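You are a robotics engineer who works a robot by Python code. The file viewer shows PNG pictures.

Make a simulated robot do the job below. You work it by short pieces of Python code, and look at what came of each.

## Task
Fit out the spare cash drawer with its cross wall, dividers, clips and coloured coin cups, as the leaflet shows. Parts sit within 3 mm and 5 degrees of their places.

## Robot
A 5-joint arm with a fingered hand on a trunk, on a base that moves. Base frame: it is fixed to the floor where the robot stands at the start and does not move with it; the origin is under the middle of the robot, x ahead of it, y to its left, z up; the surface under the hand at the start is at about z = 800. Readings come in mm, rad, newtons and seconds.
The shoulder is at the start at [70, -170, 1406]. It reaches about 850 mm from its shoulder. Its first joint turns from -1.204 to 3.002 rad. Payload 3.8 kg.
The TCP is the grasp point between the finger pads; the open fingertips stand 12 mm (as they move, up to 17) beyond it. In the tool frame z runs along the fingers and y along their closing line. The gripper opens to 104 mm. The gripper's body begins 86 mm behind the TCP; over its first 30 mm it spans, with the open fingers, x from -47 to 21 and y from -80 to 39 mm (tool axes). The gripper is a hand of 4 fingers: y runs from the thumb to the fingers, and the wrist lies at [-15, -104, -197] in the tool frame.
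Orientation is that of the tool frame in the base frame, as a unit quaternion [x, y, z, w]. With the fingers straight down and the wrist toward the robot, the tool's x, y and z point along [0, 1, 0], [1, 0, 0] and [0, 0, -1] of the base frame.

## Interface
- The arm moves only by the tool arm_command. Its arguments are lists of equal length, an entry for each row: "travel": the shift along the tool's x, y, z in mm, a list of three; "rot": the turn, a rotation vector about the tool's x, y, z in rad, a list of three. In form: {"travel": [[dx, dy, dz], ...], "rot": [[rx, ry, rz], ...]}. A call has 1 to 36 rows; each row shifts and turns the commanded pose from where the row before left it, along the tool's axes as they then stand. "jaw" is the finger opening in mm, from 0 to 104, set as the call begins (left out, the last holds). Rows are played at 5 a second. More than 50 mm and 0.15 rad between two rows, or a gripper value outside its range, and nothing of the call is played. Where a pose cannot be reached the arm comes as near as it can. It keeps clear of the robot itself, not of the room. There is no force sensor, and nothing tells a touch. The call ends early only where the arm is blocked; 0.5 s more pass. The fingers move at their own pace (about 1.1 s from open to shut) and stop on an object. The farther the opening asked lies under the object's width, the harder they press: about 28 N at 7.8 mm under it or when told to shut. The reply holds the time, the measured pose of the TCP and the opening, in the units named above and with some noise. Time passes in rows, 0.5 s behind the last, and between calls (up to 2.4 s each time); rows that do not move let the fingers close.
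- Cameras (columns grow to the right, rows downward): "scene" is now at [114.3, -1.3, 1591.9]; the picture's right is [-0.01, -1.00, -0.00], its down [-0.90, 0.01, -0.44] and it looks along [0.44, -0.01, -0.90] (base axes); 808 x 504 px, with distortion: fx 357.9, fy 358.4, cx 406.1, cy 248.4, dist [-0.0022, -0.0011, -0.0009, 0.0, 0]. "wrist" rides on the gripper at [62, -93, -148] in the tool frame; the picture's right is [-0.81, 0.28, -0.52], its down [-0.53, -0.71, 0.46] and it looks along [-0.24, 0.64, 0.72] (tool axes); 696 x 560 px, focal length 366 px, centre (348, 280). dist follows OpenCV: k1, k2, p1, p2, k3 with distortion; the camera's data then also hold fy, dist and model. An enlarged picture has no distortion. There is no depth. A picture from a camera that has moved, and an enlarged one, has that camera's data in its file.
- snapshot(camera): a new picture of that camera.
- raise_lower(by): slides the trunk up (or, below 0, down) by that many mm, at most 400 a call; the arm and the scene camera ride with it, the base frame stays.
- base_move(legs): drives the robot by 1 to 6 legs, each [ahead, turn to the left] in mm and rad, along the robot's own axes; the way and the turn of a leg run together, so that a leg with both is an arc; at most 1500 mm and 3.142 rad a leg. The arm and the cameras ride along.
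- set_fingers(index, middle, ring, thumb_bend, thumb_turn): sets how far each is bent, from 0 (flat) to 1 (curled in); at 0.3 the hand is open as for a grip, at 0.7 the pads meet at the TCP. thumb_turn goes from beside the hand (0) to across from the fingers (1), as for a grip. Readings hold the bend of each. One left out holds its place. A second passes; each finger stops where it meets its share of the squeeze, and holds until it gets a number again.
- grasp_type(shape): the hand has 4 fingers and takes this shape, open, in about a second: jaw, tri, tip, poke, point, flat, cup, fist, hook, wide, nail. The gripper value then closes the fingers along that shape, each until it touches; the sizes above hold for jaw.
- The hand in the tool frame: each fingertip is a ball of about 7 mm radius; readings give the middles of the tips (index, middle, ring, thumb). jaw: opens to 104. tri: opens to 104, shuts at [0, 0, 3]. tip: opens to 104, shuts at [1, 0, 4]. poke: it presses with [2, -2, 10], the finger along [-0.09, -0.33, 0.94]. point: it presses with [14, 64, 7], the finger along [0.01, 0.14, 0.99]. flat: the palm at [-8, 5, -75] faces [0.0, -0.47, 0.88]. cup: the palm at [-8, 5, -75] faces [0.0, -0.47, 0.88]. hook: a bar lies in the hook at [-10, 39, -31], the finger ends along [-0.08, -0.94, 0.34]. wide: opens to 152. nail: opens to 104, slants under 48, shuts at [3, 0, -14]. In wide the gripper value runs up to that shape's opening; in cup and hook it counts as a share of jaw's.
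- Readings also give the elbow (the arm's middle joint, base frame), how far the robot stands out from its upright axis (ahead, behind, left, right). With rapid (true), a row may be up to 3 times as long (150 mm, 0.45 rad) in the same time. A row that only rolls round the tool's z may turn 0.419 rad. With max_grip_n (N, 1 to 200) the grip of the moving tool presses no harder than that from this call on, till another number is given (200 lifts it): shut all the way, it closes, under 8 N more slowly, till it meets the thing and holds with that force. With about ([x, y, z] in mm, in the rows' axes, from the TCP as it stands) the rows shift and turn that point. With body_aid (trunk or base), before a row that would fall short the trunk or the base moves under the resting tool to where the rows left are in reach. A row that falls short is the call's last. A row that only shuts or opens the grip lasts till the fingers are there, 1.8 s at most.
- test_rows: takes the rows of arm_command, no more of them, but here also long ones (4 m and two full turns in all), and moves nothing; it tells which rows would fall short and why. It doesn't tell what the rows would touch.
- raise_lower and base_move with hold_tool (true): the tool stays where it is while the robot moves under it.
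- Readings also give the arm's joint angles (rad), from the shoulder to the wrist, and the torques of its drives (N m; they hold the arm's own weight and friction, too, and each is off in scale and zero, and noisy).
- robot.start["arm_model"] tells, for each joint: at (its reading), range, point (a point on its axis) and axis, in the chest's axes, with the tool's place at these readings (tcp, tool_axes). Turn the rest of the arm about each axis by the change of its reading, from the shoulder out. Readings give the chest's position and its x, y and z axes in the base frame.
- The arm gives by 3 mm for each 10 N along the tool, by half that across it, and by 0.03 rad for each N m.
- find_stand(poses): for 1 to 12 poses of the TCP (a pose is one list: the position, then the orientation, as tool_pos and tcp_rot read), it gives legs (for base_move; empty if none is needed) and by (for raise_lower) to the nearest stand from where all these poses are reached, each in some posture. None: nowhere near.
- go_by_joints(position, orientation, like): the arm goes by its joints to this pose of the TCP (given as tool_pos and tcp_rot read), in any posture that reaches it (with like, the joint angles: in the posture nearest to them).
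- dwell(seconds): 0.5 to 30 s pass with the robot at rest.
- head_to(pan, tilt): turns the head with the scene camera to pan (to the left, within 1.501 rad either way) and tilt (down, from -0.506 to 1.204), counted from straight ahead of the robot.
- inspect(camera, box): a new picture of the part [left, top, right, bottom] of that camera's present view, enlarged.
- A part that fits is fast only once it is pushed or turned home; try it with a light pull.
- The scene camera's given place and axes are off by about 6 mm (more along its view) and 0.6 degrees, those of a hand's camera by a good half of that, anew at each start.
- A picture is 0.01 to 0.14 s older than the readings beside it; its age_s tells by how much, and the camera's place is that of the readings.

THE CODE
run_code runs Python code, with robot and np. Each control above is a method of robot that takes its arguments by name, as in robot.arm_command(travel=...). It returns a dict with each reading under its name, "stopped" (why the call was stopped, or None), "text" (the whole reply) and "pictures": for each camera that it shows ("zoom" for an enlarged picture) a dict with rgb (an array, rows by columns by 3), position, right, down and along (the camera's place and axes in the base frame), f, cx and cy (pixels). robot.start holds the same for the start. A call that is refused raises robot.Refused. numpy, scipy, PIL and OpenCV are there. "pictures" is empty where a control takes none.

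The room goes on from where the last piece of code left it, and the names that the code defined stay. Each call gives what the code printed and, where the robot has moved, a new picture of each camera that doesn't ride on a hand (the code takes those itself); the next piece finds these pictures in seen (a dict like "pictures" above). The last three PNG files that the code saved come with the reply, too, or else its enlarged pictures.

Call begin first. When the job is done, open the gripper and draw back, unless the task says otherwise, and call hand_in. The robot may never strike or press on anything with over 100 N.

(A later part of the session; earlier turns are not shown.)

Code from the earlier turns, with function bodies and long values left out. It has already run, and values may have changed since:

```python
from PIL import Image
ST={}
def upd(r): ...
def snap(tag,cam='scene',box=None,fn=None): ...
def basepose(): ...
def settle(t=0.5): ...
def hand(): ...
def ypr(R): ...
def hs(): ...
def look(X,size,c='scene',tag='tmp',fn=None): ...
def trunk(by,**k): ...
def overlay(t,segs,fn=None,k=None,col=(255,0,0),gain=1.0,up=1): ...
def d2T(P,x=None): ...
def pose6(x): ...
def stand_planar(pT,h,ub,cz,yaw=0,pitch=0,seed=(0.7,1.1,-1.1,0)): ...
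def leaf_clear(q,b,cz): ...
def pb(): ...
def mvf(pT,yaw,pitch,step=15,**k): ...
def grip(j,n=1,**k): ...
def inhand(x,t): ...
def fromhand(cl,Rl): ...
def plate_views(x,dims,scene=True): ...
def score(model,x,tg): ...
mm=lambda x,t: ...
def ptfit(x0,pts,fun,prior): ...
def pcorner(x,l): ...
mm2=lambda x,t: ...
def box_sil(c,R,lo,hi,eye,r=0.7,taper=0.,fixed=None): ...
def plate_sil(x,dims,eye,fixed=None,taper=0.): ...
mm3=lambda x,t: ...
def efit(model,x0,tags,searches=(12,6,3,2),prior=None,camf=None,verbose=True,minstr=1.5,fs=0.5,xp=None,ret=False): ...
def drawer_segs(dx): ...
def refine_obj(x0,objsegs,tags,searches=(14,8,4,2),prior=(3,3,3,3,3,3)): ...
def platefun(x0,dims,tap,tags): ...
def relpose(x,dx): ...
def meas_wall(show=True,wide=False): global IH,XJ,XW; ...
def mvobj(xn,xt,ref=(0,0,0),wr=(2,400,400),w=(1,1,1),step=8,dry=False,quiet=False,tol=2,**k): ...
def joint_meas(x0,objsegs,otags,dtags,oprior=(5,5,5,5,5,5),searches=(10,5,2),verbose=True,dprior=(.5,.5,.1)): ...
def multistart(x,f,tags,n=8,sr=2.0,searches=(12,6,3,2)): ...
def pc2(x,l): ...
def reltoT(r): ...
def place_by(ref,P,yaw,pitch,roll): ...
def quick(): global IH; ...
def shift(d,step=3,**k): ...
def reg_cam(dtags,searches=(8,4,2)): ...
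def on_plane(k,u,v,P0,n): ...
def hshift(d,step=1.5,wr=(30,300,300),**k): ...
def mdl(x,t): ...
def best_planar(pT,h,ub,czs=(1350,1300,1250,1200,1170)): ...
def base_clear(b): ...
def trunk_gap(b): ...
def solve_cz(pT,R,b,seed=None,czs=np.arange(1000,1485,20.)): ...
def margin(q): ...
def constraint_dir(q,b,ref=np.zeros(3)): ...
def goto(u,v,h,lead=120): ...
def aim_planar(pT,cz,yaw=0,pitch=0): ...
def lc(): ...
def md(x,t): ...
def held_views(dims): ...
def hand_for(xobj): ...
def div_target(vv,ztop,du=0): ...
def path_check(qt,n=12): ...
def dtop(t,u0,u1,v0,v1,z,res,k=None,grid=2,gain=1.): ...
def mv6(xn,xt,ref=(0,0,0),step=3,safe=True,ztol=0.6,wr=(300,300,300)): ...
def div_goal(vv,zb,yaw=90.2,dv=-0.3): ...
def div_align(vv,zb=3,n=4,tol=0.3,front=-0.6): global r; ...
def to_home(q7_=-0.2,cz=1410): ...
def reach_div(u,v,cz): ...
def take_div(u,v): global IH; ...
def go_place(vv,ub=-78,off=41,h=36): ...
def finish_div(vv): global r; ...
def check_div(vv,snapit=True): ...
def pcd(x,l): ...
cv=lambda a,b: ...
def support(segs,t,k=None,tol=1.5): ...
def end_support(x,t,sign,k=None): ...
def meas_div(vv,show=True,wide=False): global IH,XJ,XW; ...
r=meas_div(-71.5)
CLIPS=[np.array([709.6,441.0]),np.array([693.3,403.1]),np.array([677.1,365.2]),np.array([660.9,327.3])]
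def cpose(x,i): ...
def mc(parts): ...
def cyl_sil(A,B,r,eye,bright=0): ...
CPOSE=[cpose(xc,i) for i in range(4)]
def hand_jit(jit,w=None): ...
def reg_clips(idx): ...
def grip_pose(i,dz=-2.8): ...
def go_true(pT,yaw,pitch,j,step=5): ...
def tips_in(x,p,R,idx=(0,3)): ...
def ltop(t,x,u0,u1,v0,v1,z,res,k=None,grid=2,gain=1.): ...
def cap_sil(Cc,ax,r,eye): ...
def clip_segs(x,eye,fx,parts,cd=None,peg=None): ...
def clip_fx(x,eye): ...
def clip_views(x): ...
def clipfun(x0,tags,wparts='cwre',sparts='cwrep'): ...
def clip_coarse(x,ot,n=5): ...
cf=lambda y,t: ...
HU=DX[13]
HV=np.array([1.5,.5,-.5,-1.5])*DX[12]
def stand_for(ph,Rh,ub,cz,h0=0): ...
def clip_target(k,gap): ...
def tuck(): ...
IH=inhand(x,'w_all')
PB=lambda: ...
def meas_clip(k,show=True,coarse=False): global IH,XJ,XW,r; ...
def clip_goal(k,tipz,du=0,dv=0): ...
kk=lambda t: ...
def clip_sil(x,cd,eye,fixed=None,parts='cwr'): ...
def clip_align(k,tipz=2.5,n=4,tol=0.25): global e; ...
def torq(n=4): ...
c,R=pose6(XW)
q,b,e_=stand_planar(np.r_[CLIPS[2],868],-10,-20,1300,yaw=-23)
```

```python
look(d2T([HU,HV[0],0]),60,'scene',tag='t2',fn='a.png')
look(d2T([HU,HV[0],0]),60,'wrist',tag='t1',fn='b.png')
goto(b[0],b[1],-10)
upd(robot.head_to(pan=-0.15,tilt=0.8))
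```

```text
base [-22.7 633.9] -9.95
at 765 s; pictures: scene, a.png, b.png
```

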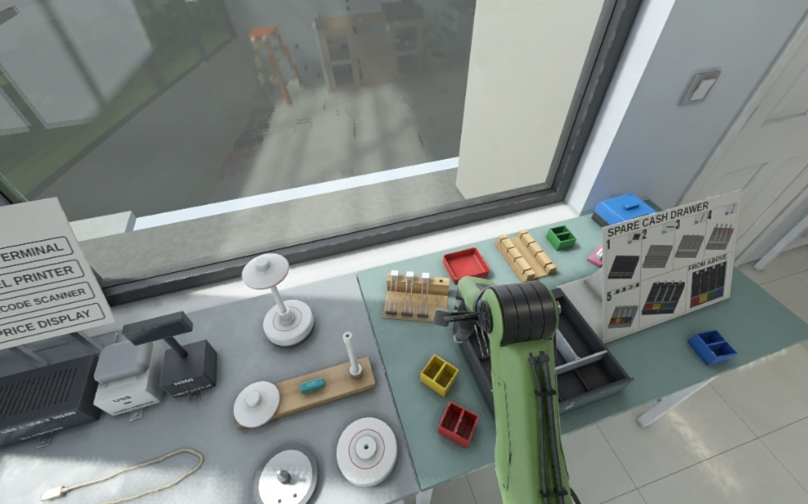

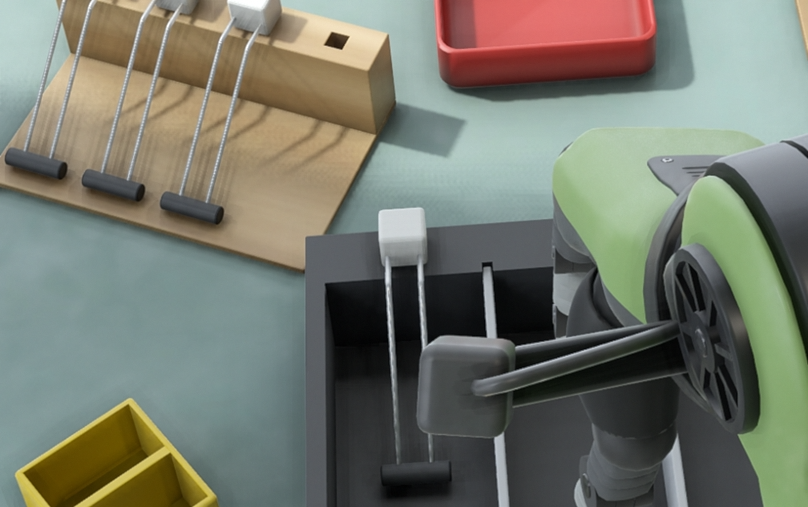

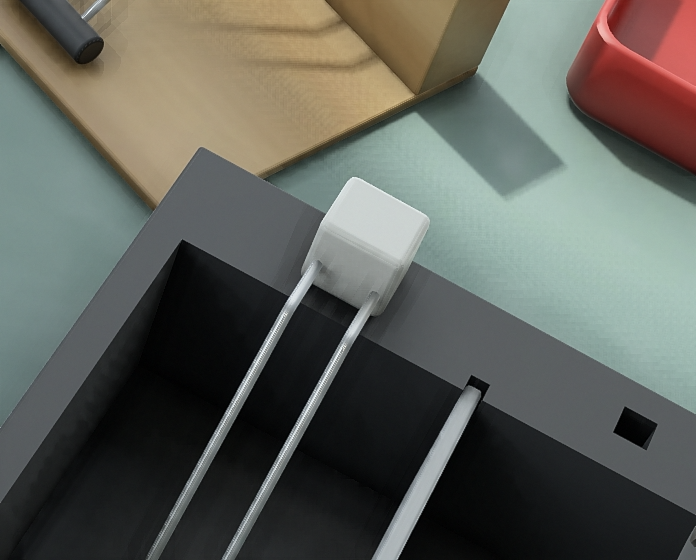

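```python
i=2
trunk(1300-ST['chest position'][2]); hs()
mvf([CPOSE[i][0]-60,CPOSE[i][1]+10,960],-24.3,0); 
mvf([CPOSE[i][0],CPOSE[i][1],915],-24.3,0); hs()
j,segs,cf=reg_clips([0,1,2]); print(j)
Image.fromarray(np.hstack([overlay('k2',segs,k=cf(j,'k2')),overlay('kr',segs,k=cf(j,'kr'))])).save('a.png')
```

```text
hand T [401.  414.6 960.5] ypr [-22.54   1.1    9.37] open 30.9 q [ 0.098  0.002  2.3   -1.754  0.276] base [-21.6 634.8] -9.96 chest z 1300.3
 resid [-0. -0.  0.] [ 0. -0.  0.]
hand T [617.  372.3 959.3] ypr [-24.35  -0.11  10.94] open 30.9 q [ 0.634  0.005  1.421 -1.384  0.314] base [-21.3 634.7] -9.96 chest z 1300.3
 resid [-0. -0.  0.] [ 0. -0.  0.]
hand T [676.1 367.9 914.6] ypr [-24.23   0.23  11.09] open 30.9 q [ 0.806 -0.002  0.937 -1.075  0.314] base [-21.3 634.7] -9.96 chest z 1300.3
hand T [676.1 367.9 914.6] ypr [-24.23   0.23  11.09] open 30.9 q [ 0.806 -0.002  0.937 -1.075  0.314] base [-21.3 634.7] -9.96 chest z 1300.3
pts 1422 median px 0.51 inl 0.74
[ 0.036  0.449 -1.239  0.003  0.002 -0.   ]
at 773 s; pictures: scene, a.png
```

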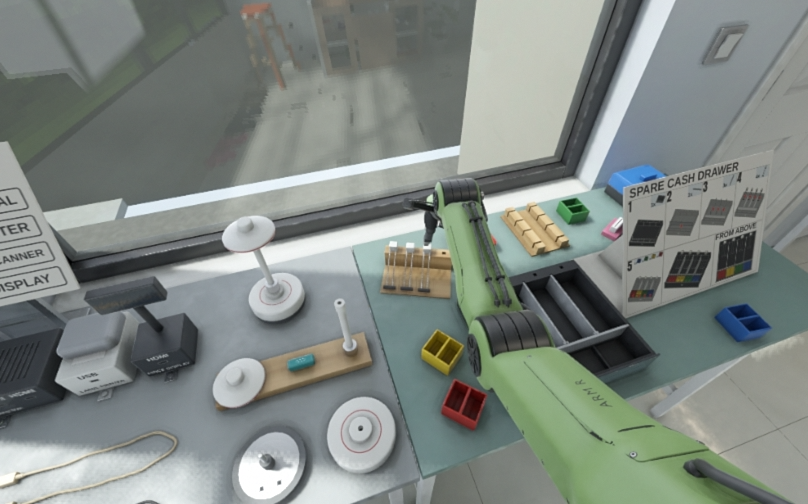

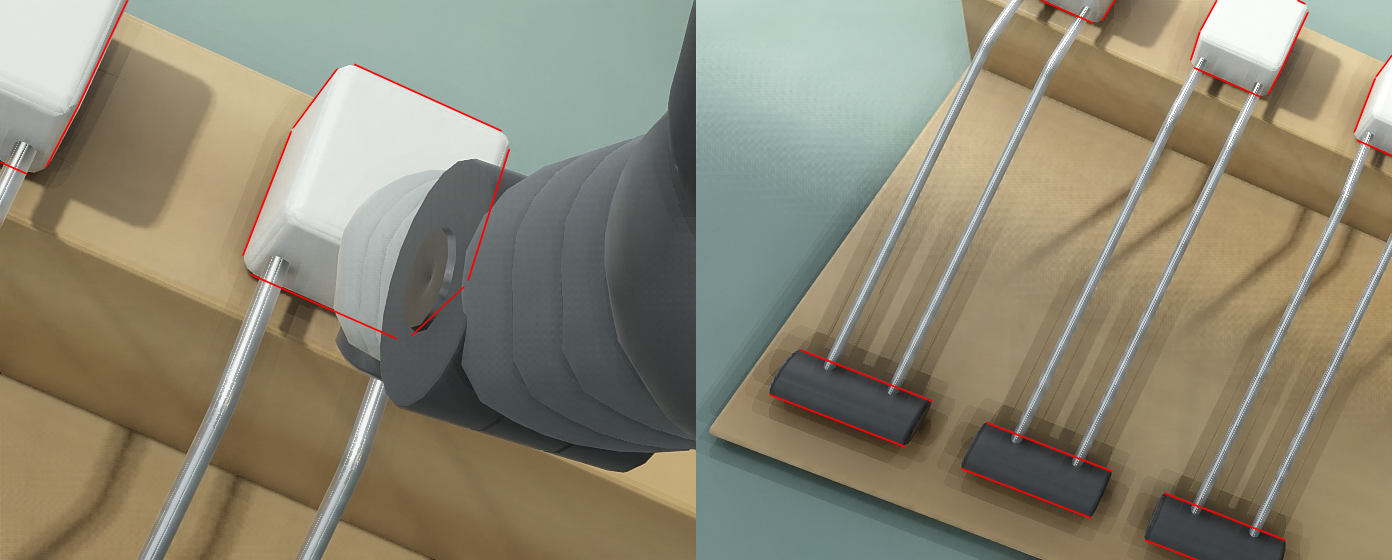

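```python
def approach_clip(i,idx,j):
    go_true(grip_pose(i)+[0,-0.4,14],-24.3,0,j)
    j,segs,cf=reg_clips(idx); p,R=hand_jit(j); print('tips',tips_in(CPOSE[i],p,R),j.round(2))
    go_true(grip_pose(i,-2.5)+[0,-0.3,0],-24.3,0,j,step=3)
    j,segs,cf=reg_clips(idx); p,R=hand_jit(j); print('tips',tips_in(CPOSE[i],p,R),j.round(2),ypr(R))
    overlay('k%d'%i,segs,k=cf(j,'k%d'%i),fn='a.png')
    look(CPOSE[i][:3],70,'scene',fn='b.png')
    return j
j=approach_clip(2,[0,1,2],j)
```

```text
pts 1432 median px 0.44 inl 0.81
tips [array([21.6,  1.6,  8.1]), array([-23.7,   0.1,   7.2])] [-0.03  0.51 -0.54  0.    0.    0.  ]
pts 1478 median px 0.44 inl 0.85
tips [array([22. ,  1.6, -5.3]), array([-23.3,   0. ,  -6.4])] [-0.87  1.01 -1.29  0.    0.   -0.  ] [-24.351  -0.332  10.919]
at 777 s; pictures: scene, a.png, b.png
```

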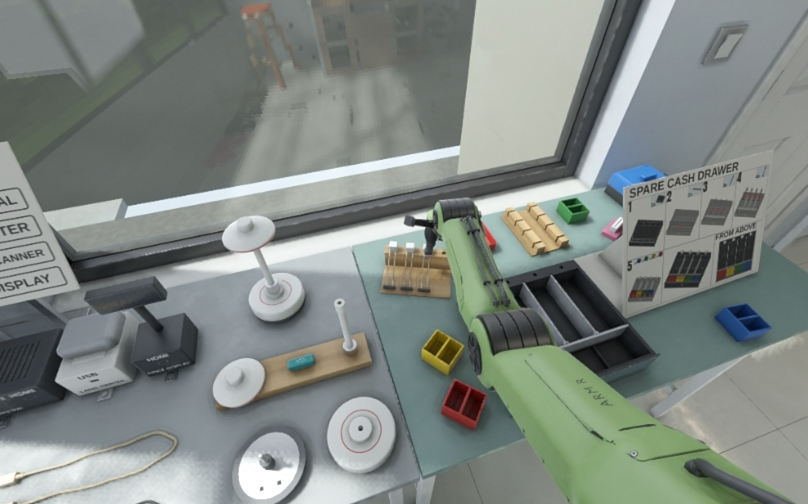

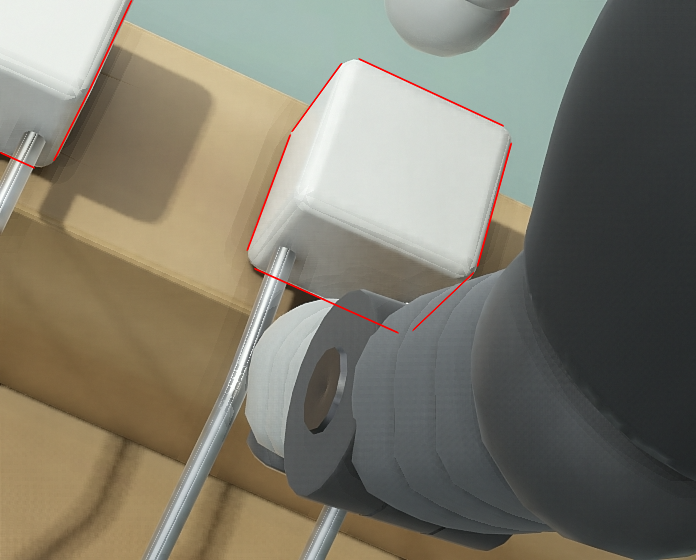

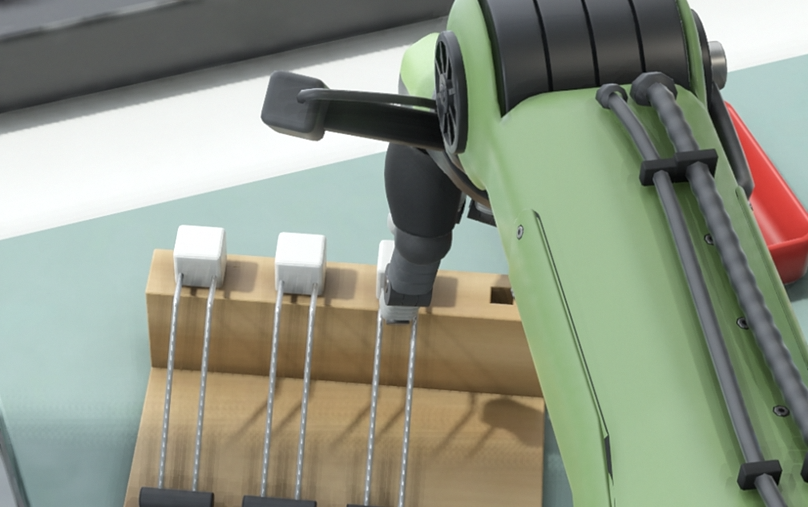

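```python
def take_clip(i,idx):
    global IH
    grip(0,max_grip_n=10)
    j,segs,cf=reg_clips(idx); p,R=hand_jit(j); print('tips',tips_in(CPOSE[i],p,R),j.round(2))
    c,Rc=pose6(CPOSE[i]); IH=(R.T@(c-p),R.T@Rc); print(IH[0])
    t0=torq(2)
    hshift([0,0,8],1.5); print(t0,torq(2),ST['opening'])
    look(CPOSE[i][:3],70,'wrist',fn='a.png')
hshift([0,0,1.0],1.5)
take_clip(2,[0,1,2])
```

```text
open 12.7 [0.64, 0.99, 1.0, 0.66, 1.0] [[2.3, 13.8, 4.2], [-7.7, -3.7, -55.8], [-25.1, -5.9, -64.2], [0.2, -14.2, 2.7]]
pts 1266 median px 0.44 inl 0.8
tips [array([14.2,  2.5, -5.6]), array([-13.8,   0.2,  -4.6])] [-0.14  0.7  -1.57 -0.    0.    0.  ]
[ 0.899 -0.388 -1.798]
[24.7  -0.42  6.18  1.16  0.04] [23.84 -0.26  5.8   0.92 -0.02] 13.1
at 784 s; pictures: scene, a.png
```

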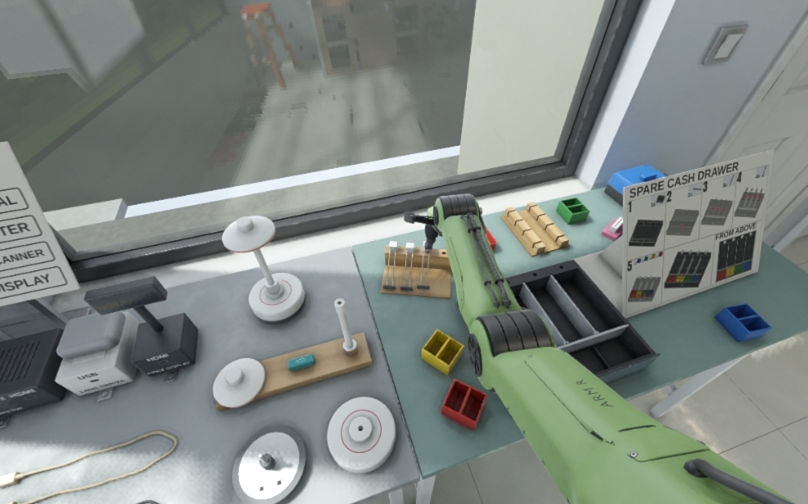

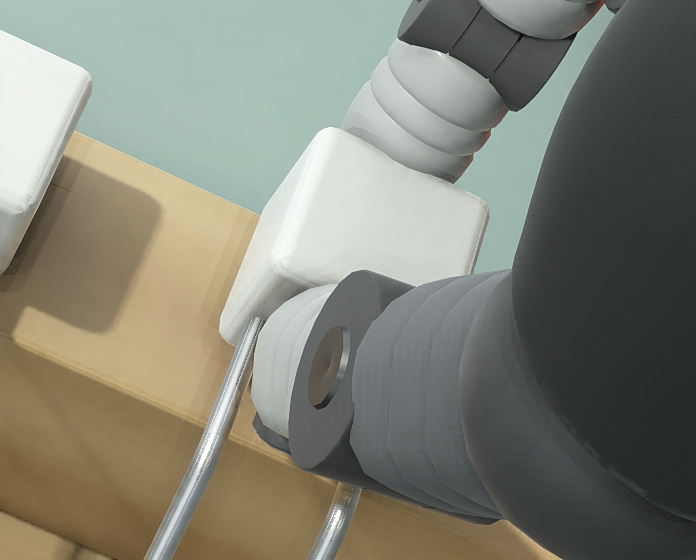

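```python
hshift([0,0,24],2.5); print(torq(2),ST['opening'])
hshift([-15,5,30],5)
snap('t','wrist',fn='a.png')
trunk(1410-ST['chest position'][2]); tuck(); print(ST['opening'])
upd(robot.base_move(legs=[[-120.0,0.0]])); settle(); pb()
snap('t','wrist',fn='b.png')
for k in (1,2,3):
    ph,Rh=hand_for(clip_target(k,0)); q,bt,e_=stand_for(ph,Rh,-70,1260); print(k,q,bt[:2],np.degrees(bt[2]),e_,leaf_clear(q,bt,1260).round(),base_clear(bt),trunk_gap(bt))
```

```text
[23.91 -0.3   6.1   0.92 -0.05] 13.1
path: tcp min [ 403.  369. 1042.] max [ 663.  415. 1069.] leaflet gap 315
hand T [ 402.4  415.2 1067.9] ypr [-24.32   1.51  10.88] open 13.2 q [ 0.101 -0.002  2.3   -1.758  0.318] base [-21.5 635.9] -9.96 chest z 1407.9
13.2
base [-139.2  656.8] -10.04
1 [ 0.317  0.     0.     1.794  0.    -1.44   0.313] [-70.    227.019] 13.989048224726142 1.9895196601282805e-13 [213. 147. 135. 147. 158. 163.] 136.73249570717599 147.41282997923588
2 [ 0.317  0.     0.     1.795  0.    -1.44   0.313] [-70.    155.563] 13.989043576029834 6.25835201209446e-14 [194.  90.  65.  75.  91.  95.] 197.98382761987207 147.41283599160354
3 [ 0.316  0.     0.     1.796  0.    -1.441  0.313] [-70.     84.108] 13.989038926551308 2.2737367544323206e-13 [191.  53.  -5.   4.  30.  39.] 259.2351535647026 147.41284200498387
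at 802 s; pictures: scene, a.png, b.png
```

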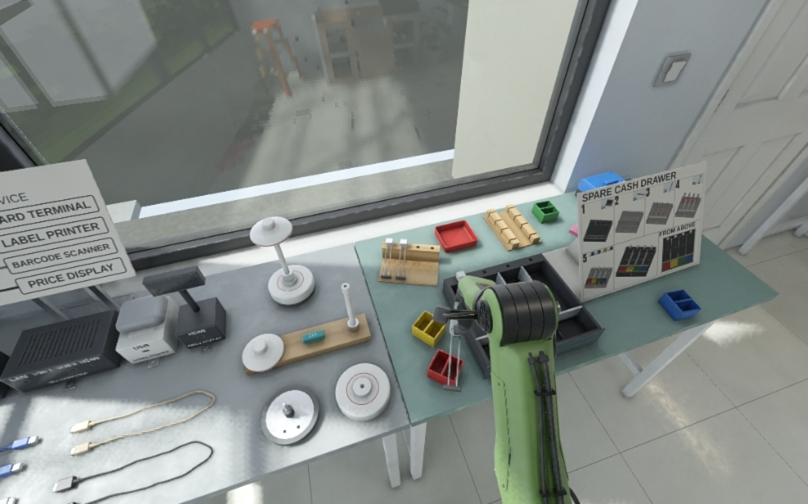

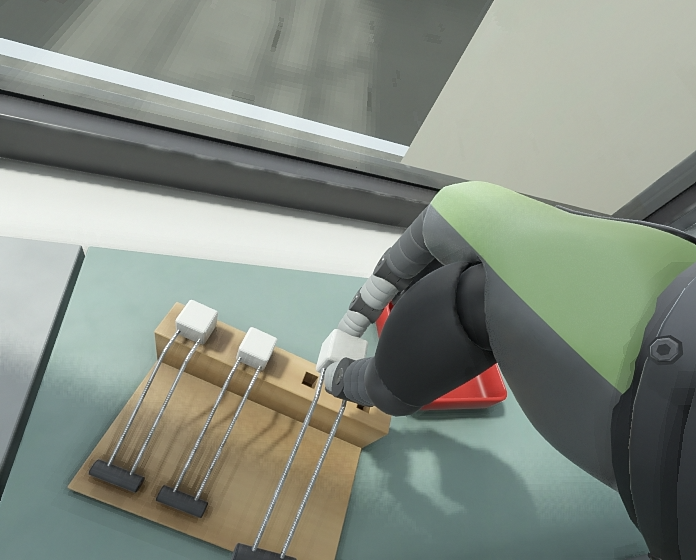

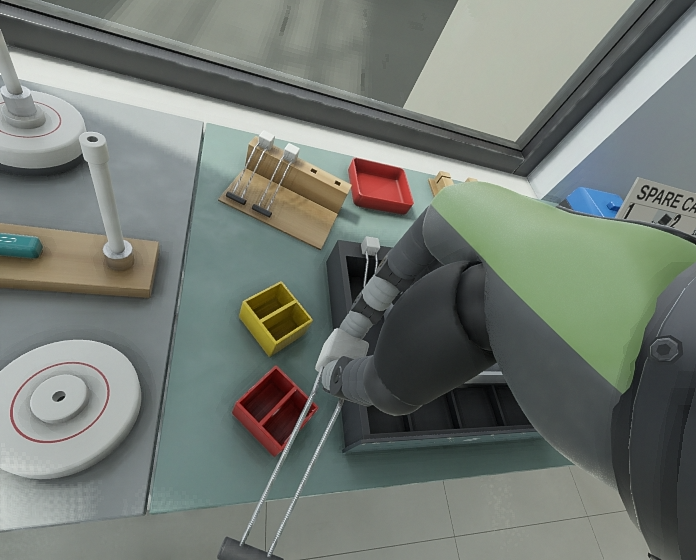

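```python
k=1
ot=clip_views(fromhand(*IH)); x,n=clip_coarse(fromhand(*IH),ot); print(n,x-fromhand(*IH))
if n>300: IH=inhand(x,'w_all')
ph,Rh=hand_for(clip_target(k,0)); q,bt,e_=stand_for(ph,Rh,-70,1260); print(k,q,bt[:2],np.degrees(bt[2]),e_,leaf_clear(q,bt,1260).round())
overlay('w_H',clipfun(x,ot)(x,'w_H'),fn='a.png')
```

```text
630 [ 0.075  0.842  1.847 -0.314  0.159 -0.614]
1 [ 0.312  0.     0.     1.792  0.    -1.427  0.329] [-70.    215.387] 14.982778353619093 3.410605131648481e-13 [209. 143. 133. 144. 157. 160.]
at 802 s; pictures: a.png
```

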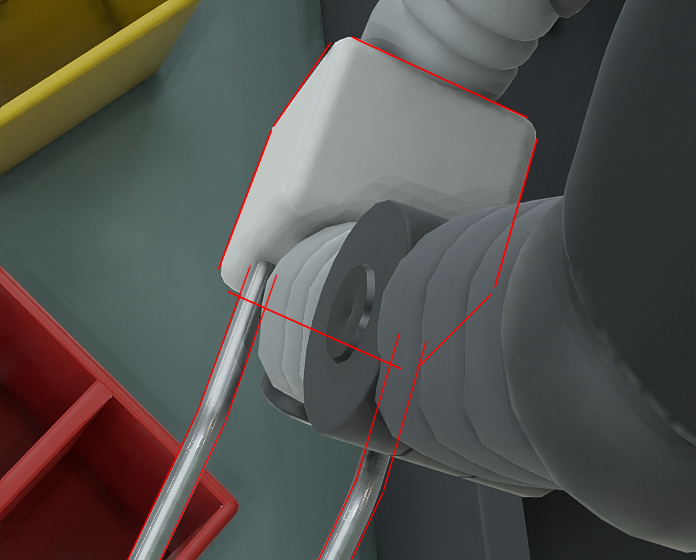

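```python
def goto_hole(k,ub=-70,cz=1260):
    global IH,bt
    ph,Rh=hand_for(clip_target(k,0)); q,bt,e_=stand_for(ph,Rh,ub,cz)
    goto(bt[0],bt[1],np.degrees(bt[2])); upd(robot.head_to(pan=-0.35,tilt=0.85))
    x=fromhand(*IH); ot=clip_views(x); x,n=clip_coarse(x,ot); print(n,x-fromhand(*IH)); 
    assert n>300
    IH=inhand(x,'w_all'); lc()
    q,ep,er=mvobj(x,clip_target(k,60+ST['chest position'][2]-cz),step=12,wr=(100,300,300),dry=True)
    return x
x=goto_hole(1)
```

```text
base [-68.1 218.3] 14.93
1069 [ 2.204 -0.557 -2.302 -0.091  1.6    0.92 ]
leaflet gaps [321. 279. 207. 172. 172. 264.]
 plan resid [ 0.13 -0.48  0.  ] [1.1  0.03 0.1 ] q [ 0.382  0.002  1.925 -1.602  0.323]
at 820 s; pictures: scene, 3412_zoom.png, 3414_zoom.png, 3416_zoom.png
```

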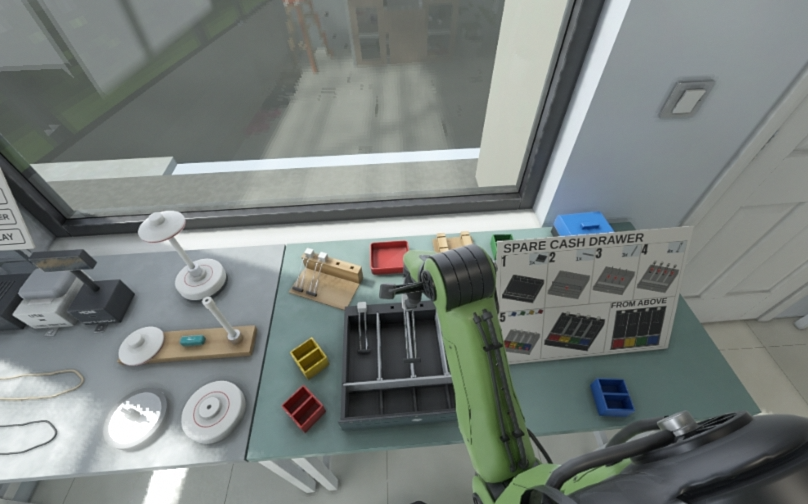

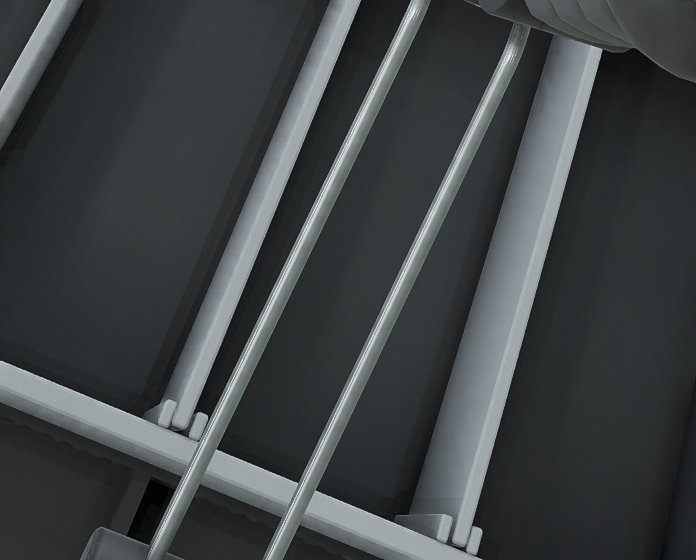

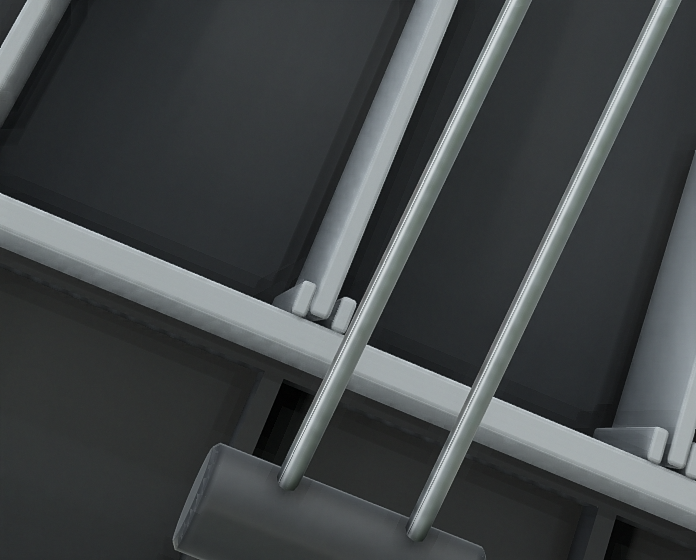

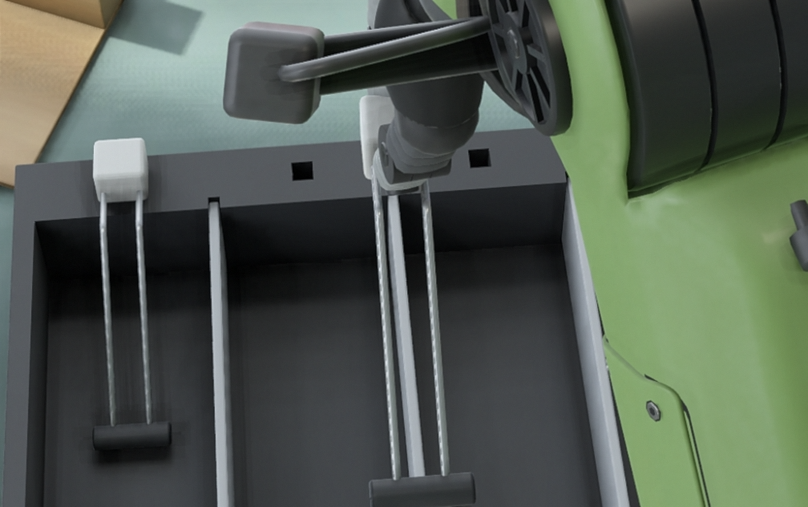

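```python
mvobj(x,clip_target(k,60+ST['chest position'][2]-1260),step=12,wr=(100,300,300))
trunk(1260-ST['chest position'][2]); lc()
e=meas_clip(k)
```

```text
plan resid [ 0.13 -0.48  0.  ] [1.1  0.03 0.1 ] q [ 0.382  0.002  1.925 -1.602  0.323]
leaflet gaps [199. 162. 138. 148. 150. 171.]
peg tip [ 0.16  0.47 47.81] ypr [0.26 1.73 1.6 ] gap 60.66 n 1038 jit [ 0.8 -0.9  1.5] drawer [347.51 191.92  -0.17]
at 826 s; pictures: scene, a.png
```

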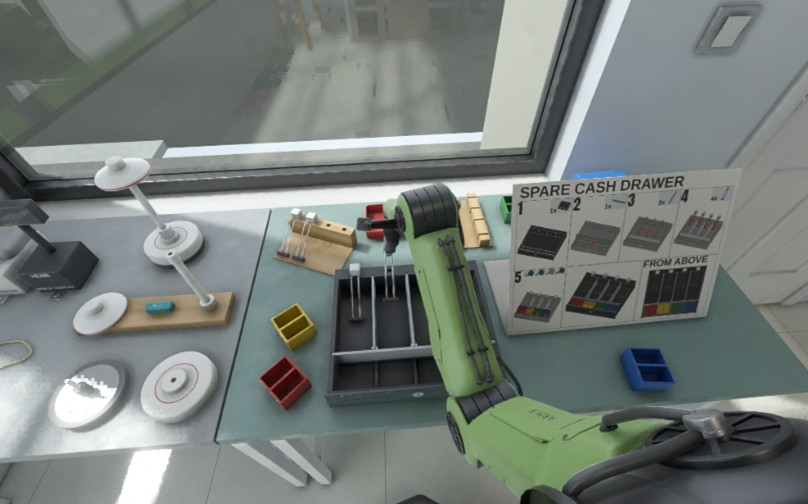

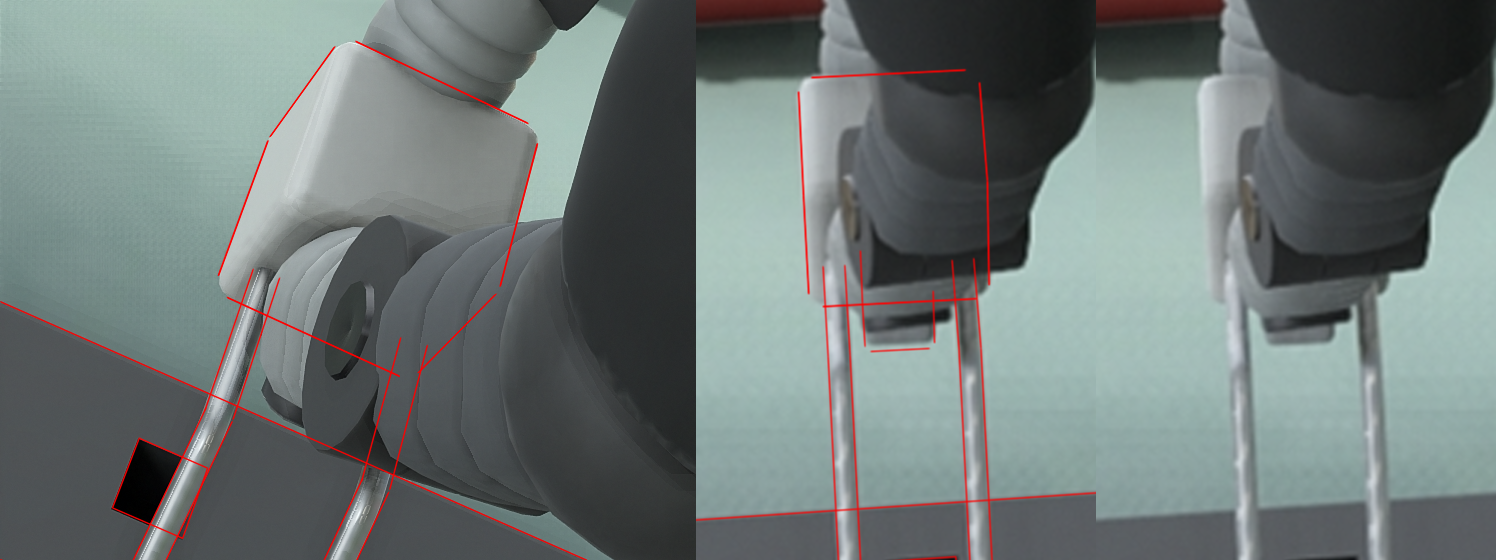

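```python
BIAS=np.array([-0.5,0.0]); PIT=1.6
def clip_goal(k,tipz,du=0,dv=0): return reltoT(place_by(PB(),[HU+du,HV[k]+dv,tipz],0,PIT,0))
def clip_align(k,tipz=2.5,n=4,tol=0.25):
    global e
    for i in range(n):
        d=e-np.r_[BIAS,0]
        if max(abs(d[0]),abs(d[1]))<tol and abs(d[2]-tipz)<1.3 and abs(r[3])<1.2 and abs(r[4]-PIT)<1.0: return True
        mvobj(XW,clip_goal(k,tipz,*BIAS),ref=PB(),step=2,wr=(30,200,200),quiet=True); e=meas_clip(k)
    return False
mvobj(XW,clip_goal(k,15,*BIAS),ref=PB(),step=4,wr=(60,300,300)); e=meas_clip(k,coarse=True)
print(clip_align(k))
```

```text
 plan resid [ 0.06 -0.24  0.  ] [1.69 0.02 0.05] q [ 0.325  0.004  1.876 -1.494  0.329]
peg tip [-1.27 -0.23 15.71] ypr [0.23 1.51 1.54] gap 28.57 n 1131 jit [-0.2 -0.4 -0.7] drawer [347.6  191.87  -0.16]
peg tip [-0.25 -0.65  2.12] ypr [0.68 1.22 1.47] gap 14.98 n 1112 jit [-0.1  0.4 -1. ] drawer [347.53 191.86  -0.17]
peg tip [-0.11  0.09  2.21] ypr [-0.25  1.71  2.06] gap 15.06 n 1114 jit [0.6 0.3 0.4] drawer [347.48 191.86  -0.17]
peg tip [-1.   -0.27  2.84] ypr [0.1  1.62 1.86] gap 15.69 n 1125 jit [-0.8 -0.9 -0. ] drawer [347.56 191.85  -0.17]
peg tip [0.31 0.55 2.7 ] ypr [0.14 1.62 1.93] gap 15.55 n 1137 jit [-0.1 -0.6 -0. ] drawer [347.48 191.86  -0.17]
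False
at 834 s; pictures: scene, a.png
```

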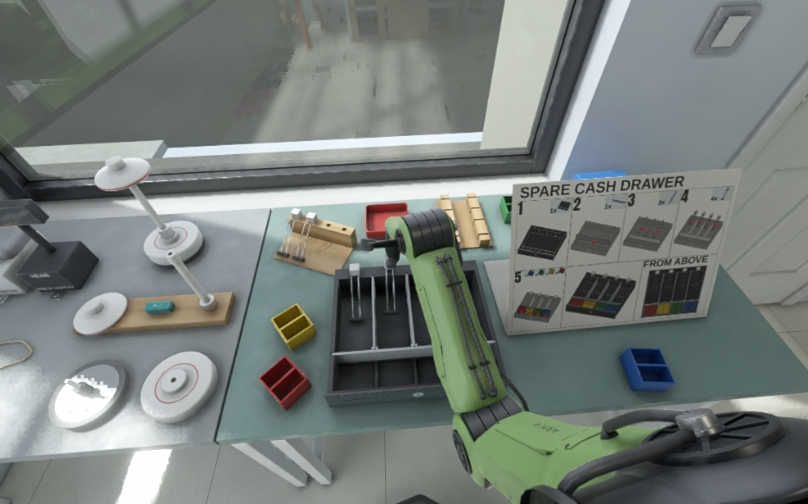

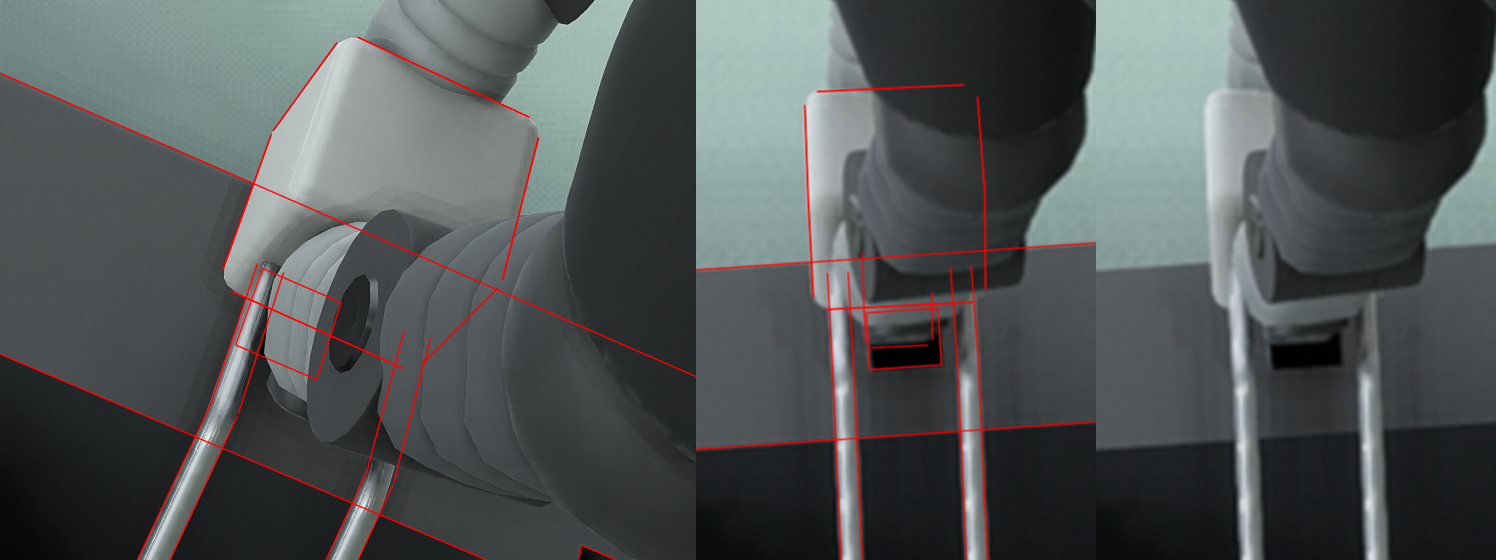

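```python
def clip_fine(k,n=6,tol=0.3,tipz=2.5):
    global e
    for i in range(n):
        d=e-np.r_[BIAS,tipz]
        if max(abs(d[0]),abs(d[1]))<tol: return True
        dz=-d[2] if abs(d[2])>0.6 else (0.6 if d[2]<0 else -0.6)
        hshift([-0.6*d[0],-0.6*d[1],dz],2); e=meas_clip(k)
    d=e-np.r_[BIAS,tipz]
    return max(abs(d[0]),abs(d[1]))<tol
print(clip_fine(k))
```

```text
peg tip [-0.75  0.52  1.57] ypr [0.13 1.62 1.9 ] gap 14.42 n 1136 jit [ 0.1 -1.5  0.5] drawer [347.59 191.86  -0.16]
peg tip [-0.55  0.41  2.46] ypr [0.16 1.57 1.95] gap 15.32 n 1132 jit [-0.7 -0.6 -0.4] drawer [347.6  191.86  -0.16]
peg tip [-0.93 -0.82  3.63] ypr [0.05 0.68 1.56] gap 16.49 n 1132 jit [-0.6  1.1 -0.7] drawer [347.56 191.87  -0.17]
peg tip [ 0.1   0.22 -0.59] ypr [-0.58  2.37  2.49] gap 12.25 n 1043 jit [-1.2 -0.3  0.4] drawer [347.56 191.86  -0.17]
peg tip [0.13 0.14 2.62] ypr [-0.8   3.41  2.48] gap 15.45 n 1045 jit [-0.1  0.3 -0.3] drawer [347.54 191.85  -0.18]
peg tip [-0.19 -0.06  1.68] ypr [-0.82  3.54  2.49] gap 14.5 n 1043 jit [-0.3  0.3 -0.1] drawer [347.55 191.85  -0.17]
False
at 840 s; pictures: scene, a.png
```

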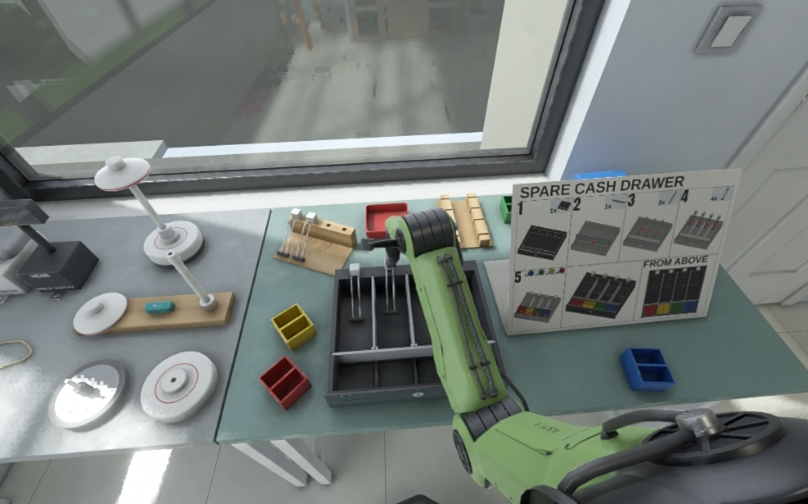

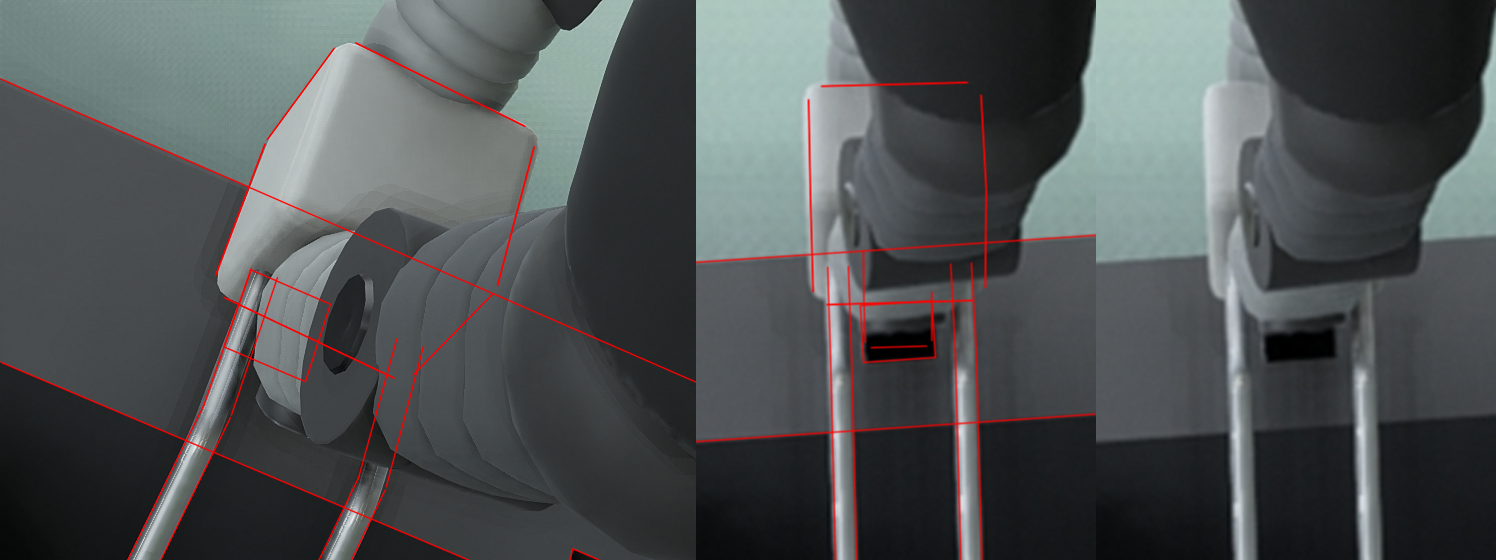

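```python
e=meas_clip(k,coarse=True)
```

```text
peg tip [-0.29 -0.14  4.23] ypr [-0.9  -0.06  1.43] gap 17.09 n 1132 jit [-0.3  0.4 -0.1] drawer [347.55 191.87  -0.18]
at 840 s; pictures: a.png
```

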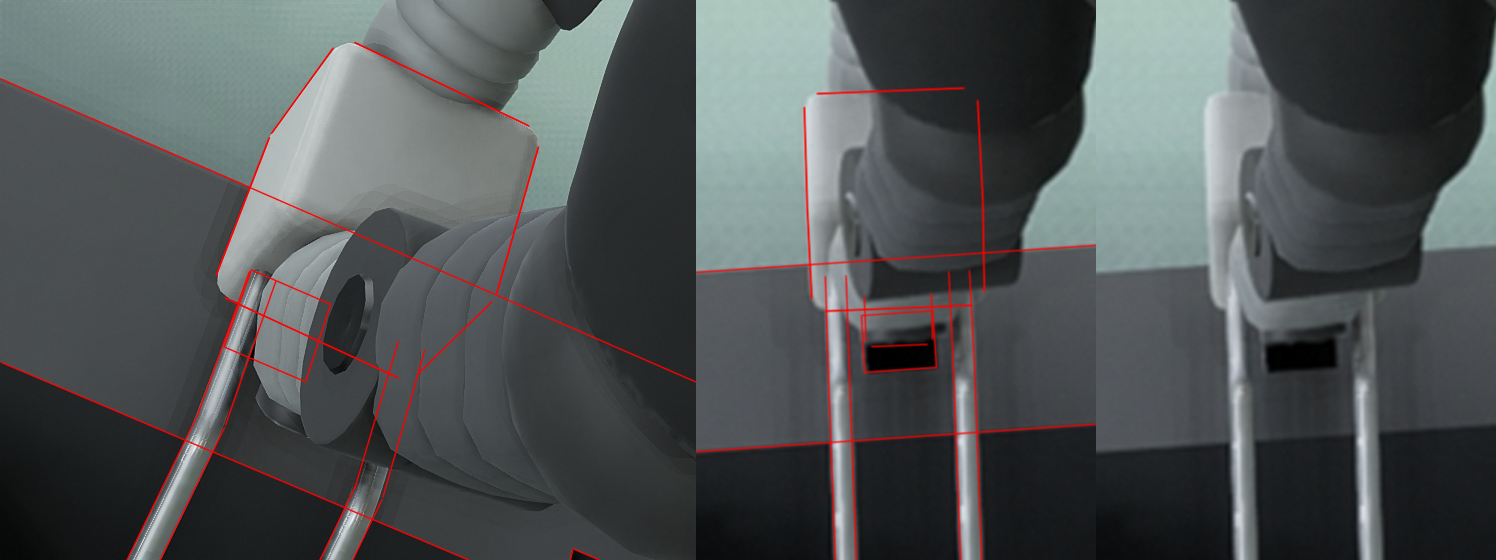

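```python
e=meas_clip(k,coarse=True); t0=torq(); print(t0)
trunk(-7); print(torq()-t0); e=meas_clip(k,coarse=True)
```

```text
peg tip [-0.27 -0.13  4.18] ypr [-0.9  -0.03  1.43] gap 17.05 n 1131 jit [-0.4  0.3 -0.1] drawer [347.59 191.87  -0.17]
[15.26 -0.16  5.6   0.97 -0.02]
[ 0.08  0.02  0.01  0.03 -0.02]
peg tip [-0.33 -0.23 -3.18] ypr [-0.32 -0.27  1.5 ] gap 9.68 n 1090 jit [-0.3 -0.7  0.4] drawer [347.57 191.83  -0.16]
at 845 s; pictures: scene, a.png
```

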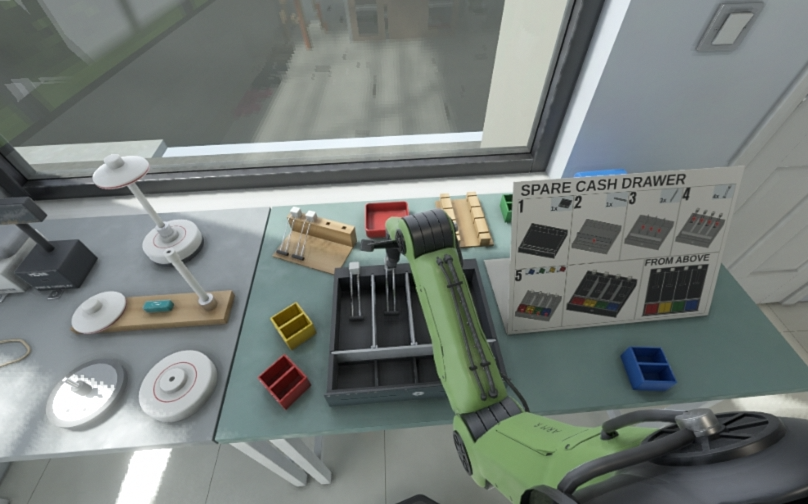

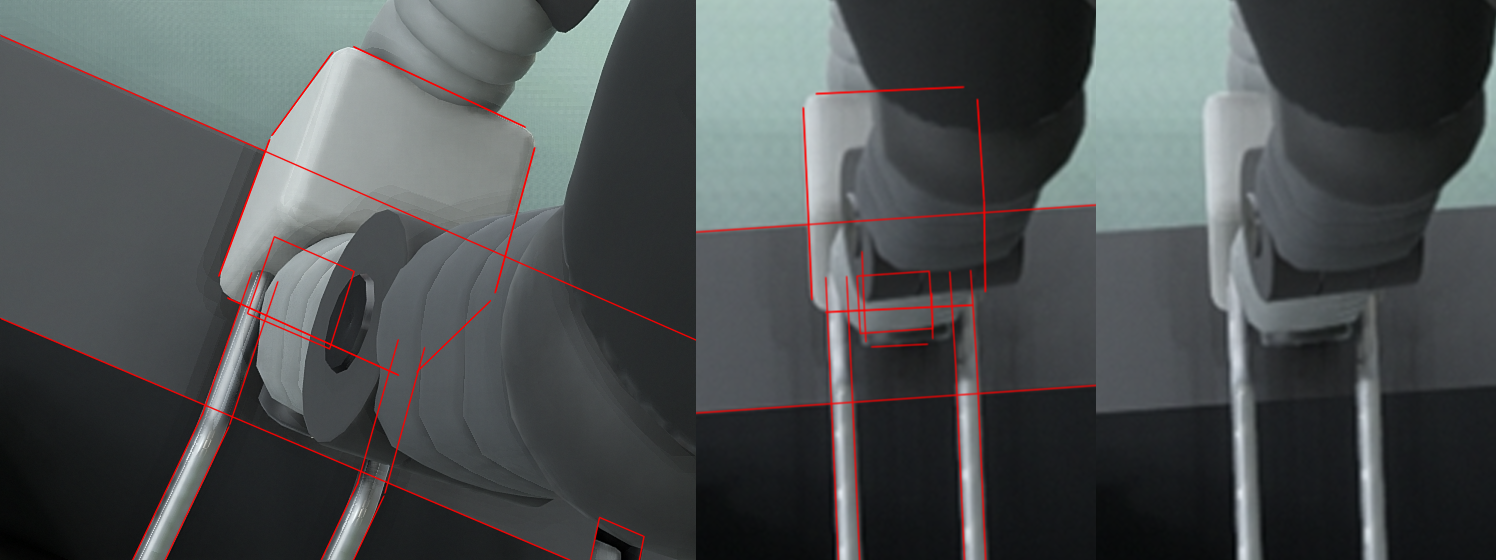

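```python
for dz in(-5,-4,-2,-2):
    trunk(dz); d=torq()-t0; print(d); e=meas_clip(k,coarse=True)
    if d[0]<-5.5: break
```

```text
[ 0.02  0.   -0.05 -0.01  0.  ]
peg tip [ 0.73 -0.22 -7.91] ypr [-0.47 -0.68  1.86] gap 4.95 n 1077 jit [-0.6  0.6 -0.7] drawer [347.52 191.81  -0.15]
[ 0.14  0.12 -0.11  0.12 -0.01]
peg tip [ -0.25   0.17 -12.28] ypr [0.01 0.39 2.42] gap 0.58 n 1090 jit [-0.4  0.4  0.5] drawer [347.5  191.87  -0.15]
[-1.83  0.41 -0.89 -0.48 -0.1 ]
peg tip [ -0.4   -0.13 -12.52] ypr [-0.15  0.7   0.93] gap 0.34 n 1078 jit [0.7 0.  0.1] drawer [347.47 191.83  -0.17]
[-3.61  0.5  -1.94 -0.89 -0.13]
peg tip [ -0.66  -0.   -12.6 ] ypr [-0.16  1.62  0.01] gap 0.25 n 1082 jit [-1.2  0.  -1.3] drawer [347.53 191.86  -0.17]
at 858 s; pictures: scene, a.png
```

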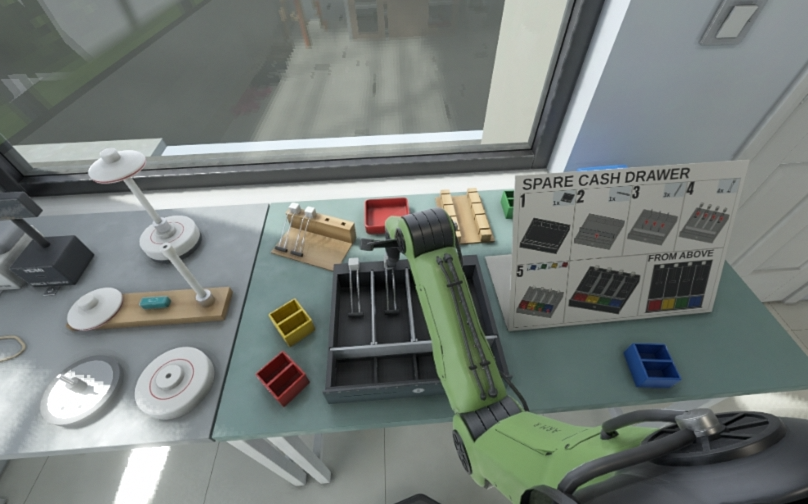

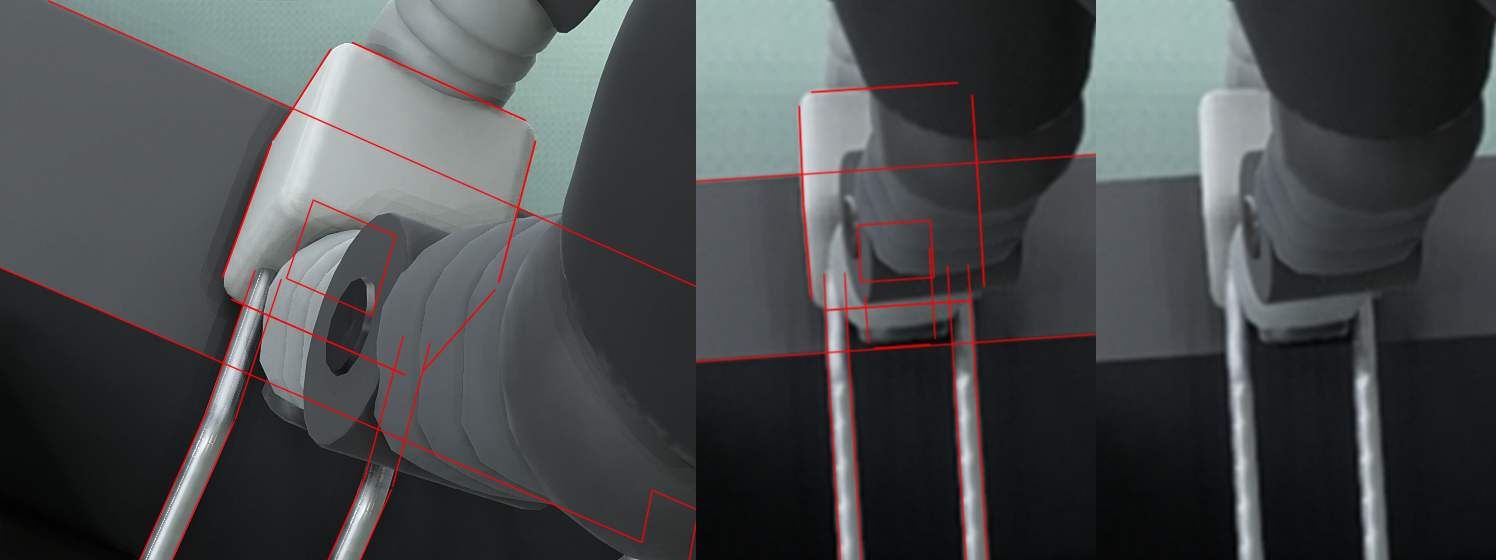

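```python
def pull_test(k,t0):
    global e
    for i in range(3):
        d=torq()-t0
        if d[0]<-4.8: break
        trunk(-1.5)
    print('press',d); e=meas_clip(k,coarse=True,show=False)
    up=0
    for i in range(7):
        trunk(2); up+=2; d=torq()-t0
        if d[0]>1.2: break
    print('pull',up,d); e=meas_clip(k,coarse=True)
    trunk(-3); print(torq()-t0)
pull_test(k,t0)
```

```text
press [-4.95  0.82 -2.58 -1.25 -0.24]
peg tip [ -1.02  -0.01 -12.51] ypr [-0.16  0.7  -0.21] gap 0.35 n 1065 jit [-1.3  0.1 -1.2] drawer [347.5  191.83  -0.17]
pull 6 [2.02 0.55 0.94 0.51 0.  ]
peg tip [ -0.6    0.   -12.71] ypr [-0.13  1.71  0.06] gap 0.14 n 1075 jit [-0.8  0.8  0.2] drawer [347.52 191.84  -0.17]
[-1.82  1.07 -0.8  -0.53 -0.16]
at 876 s; pictures: scene, a.png
```

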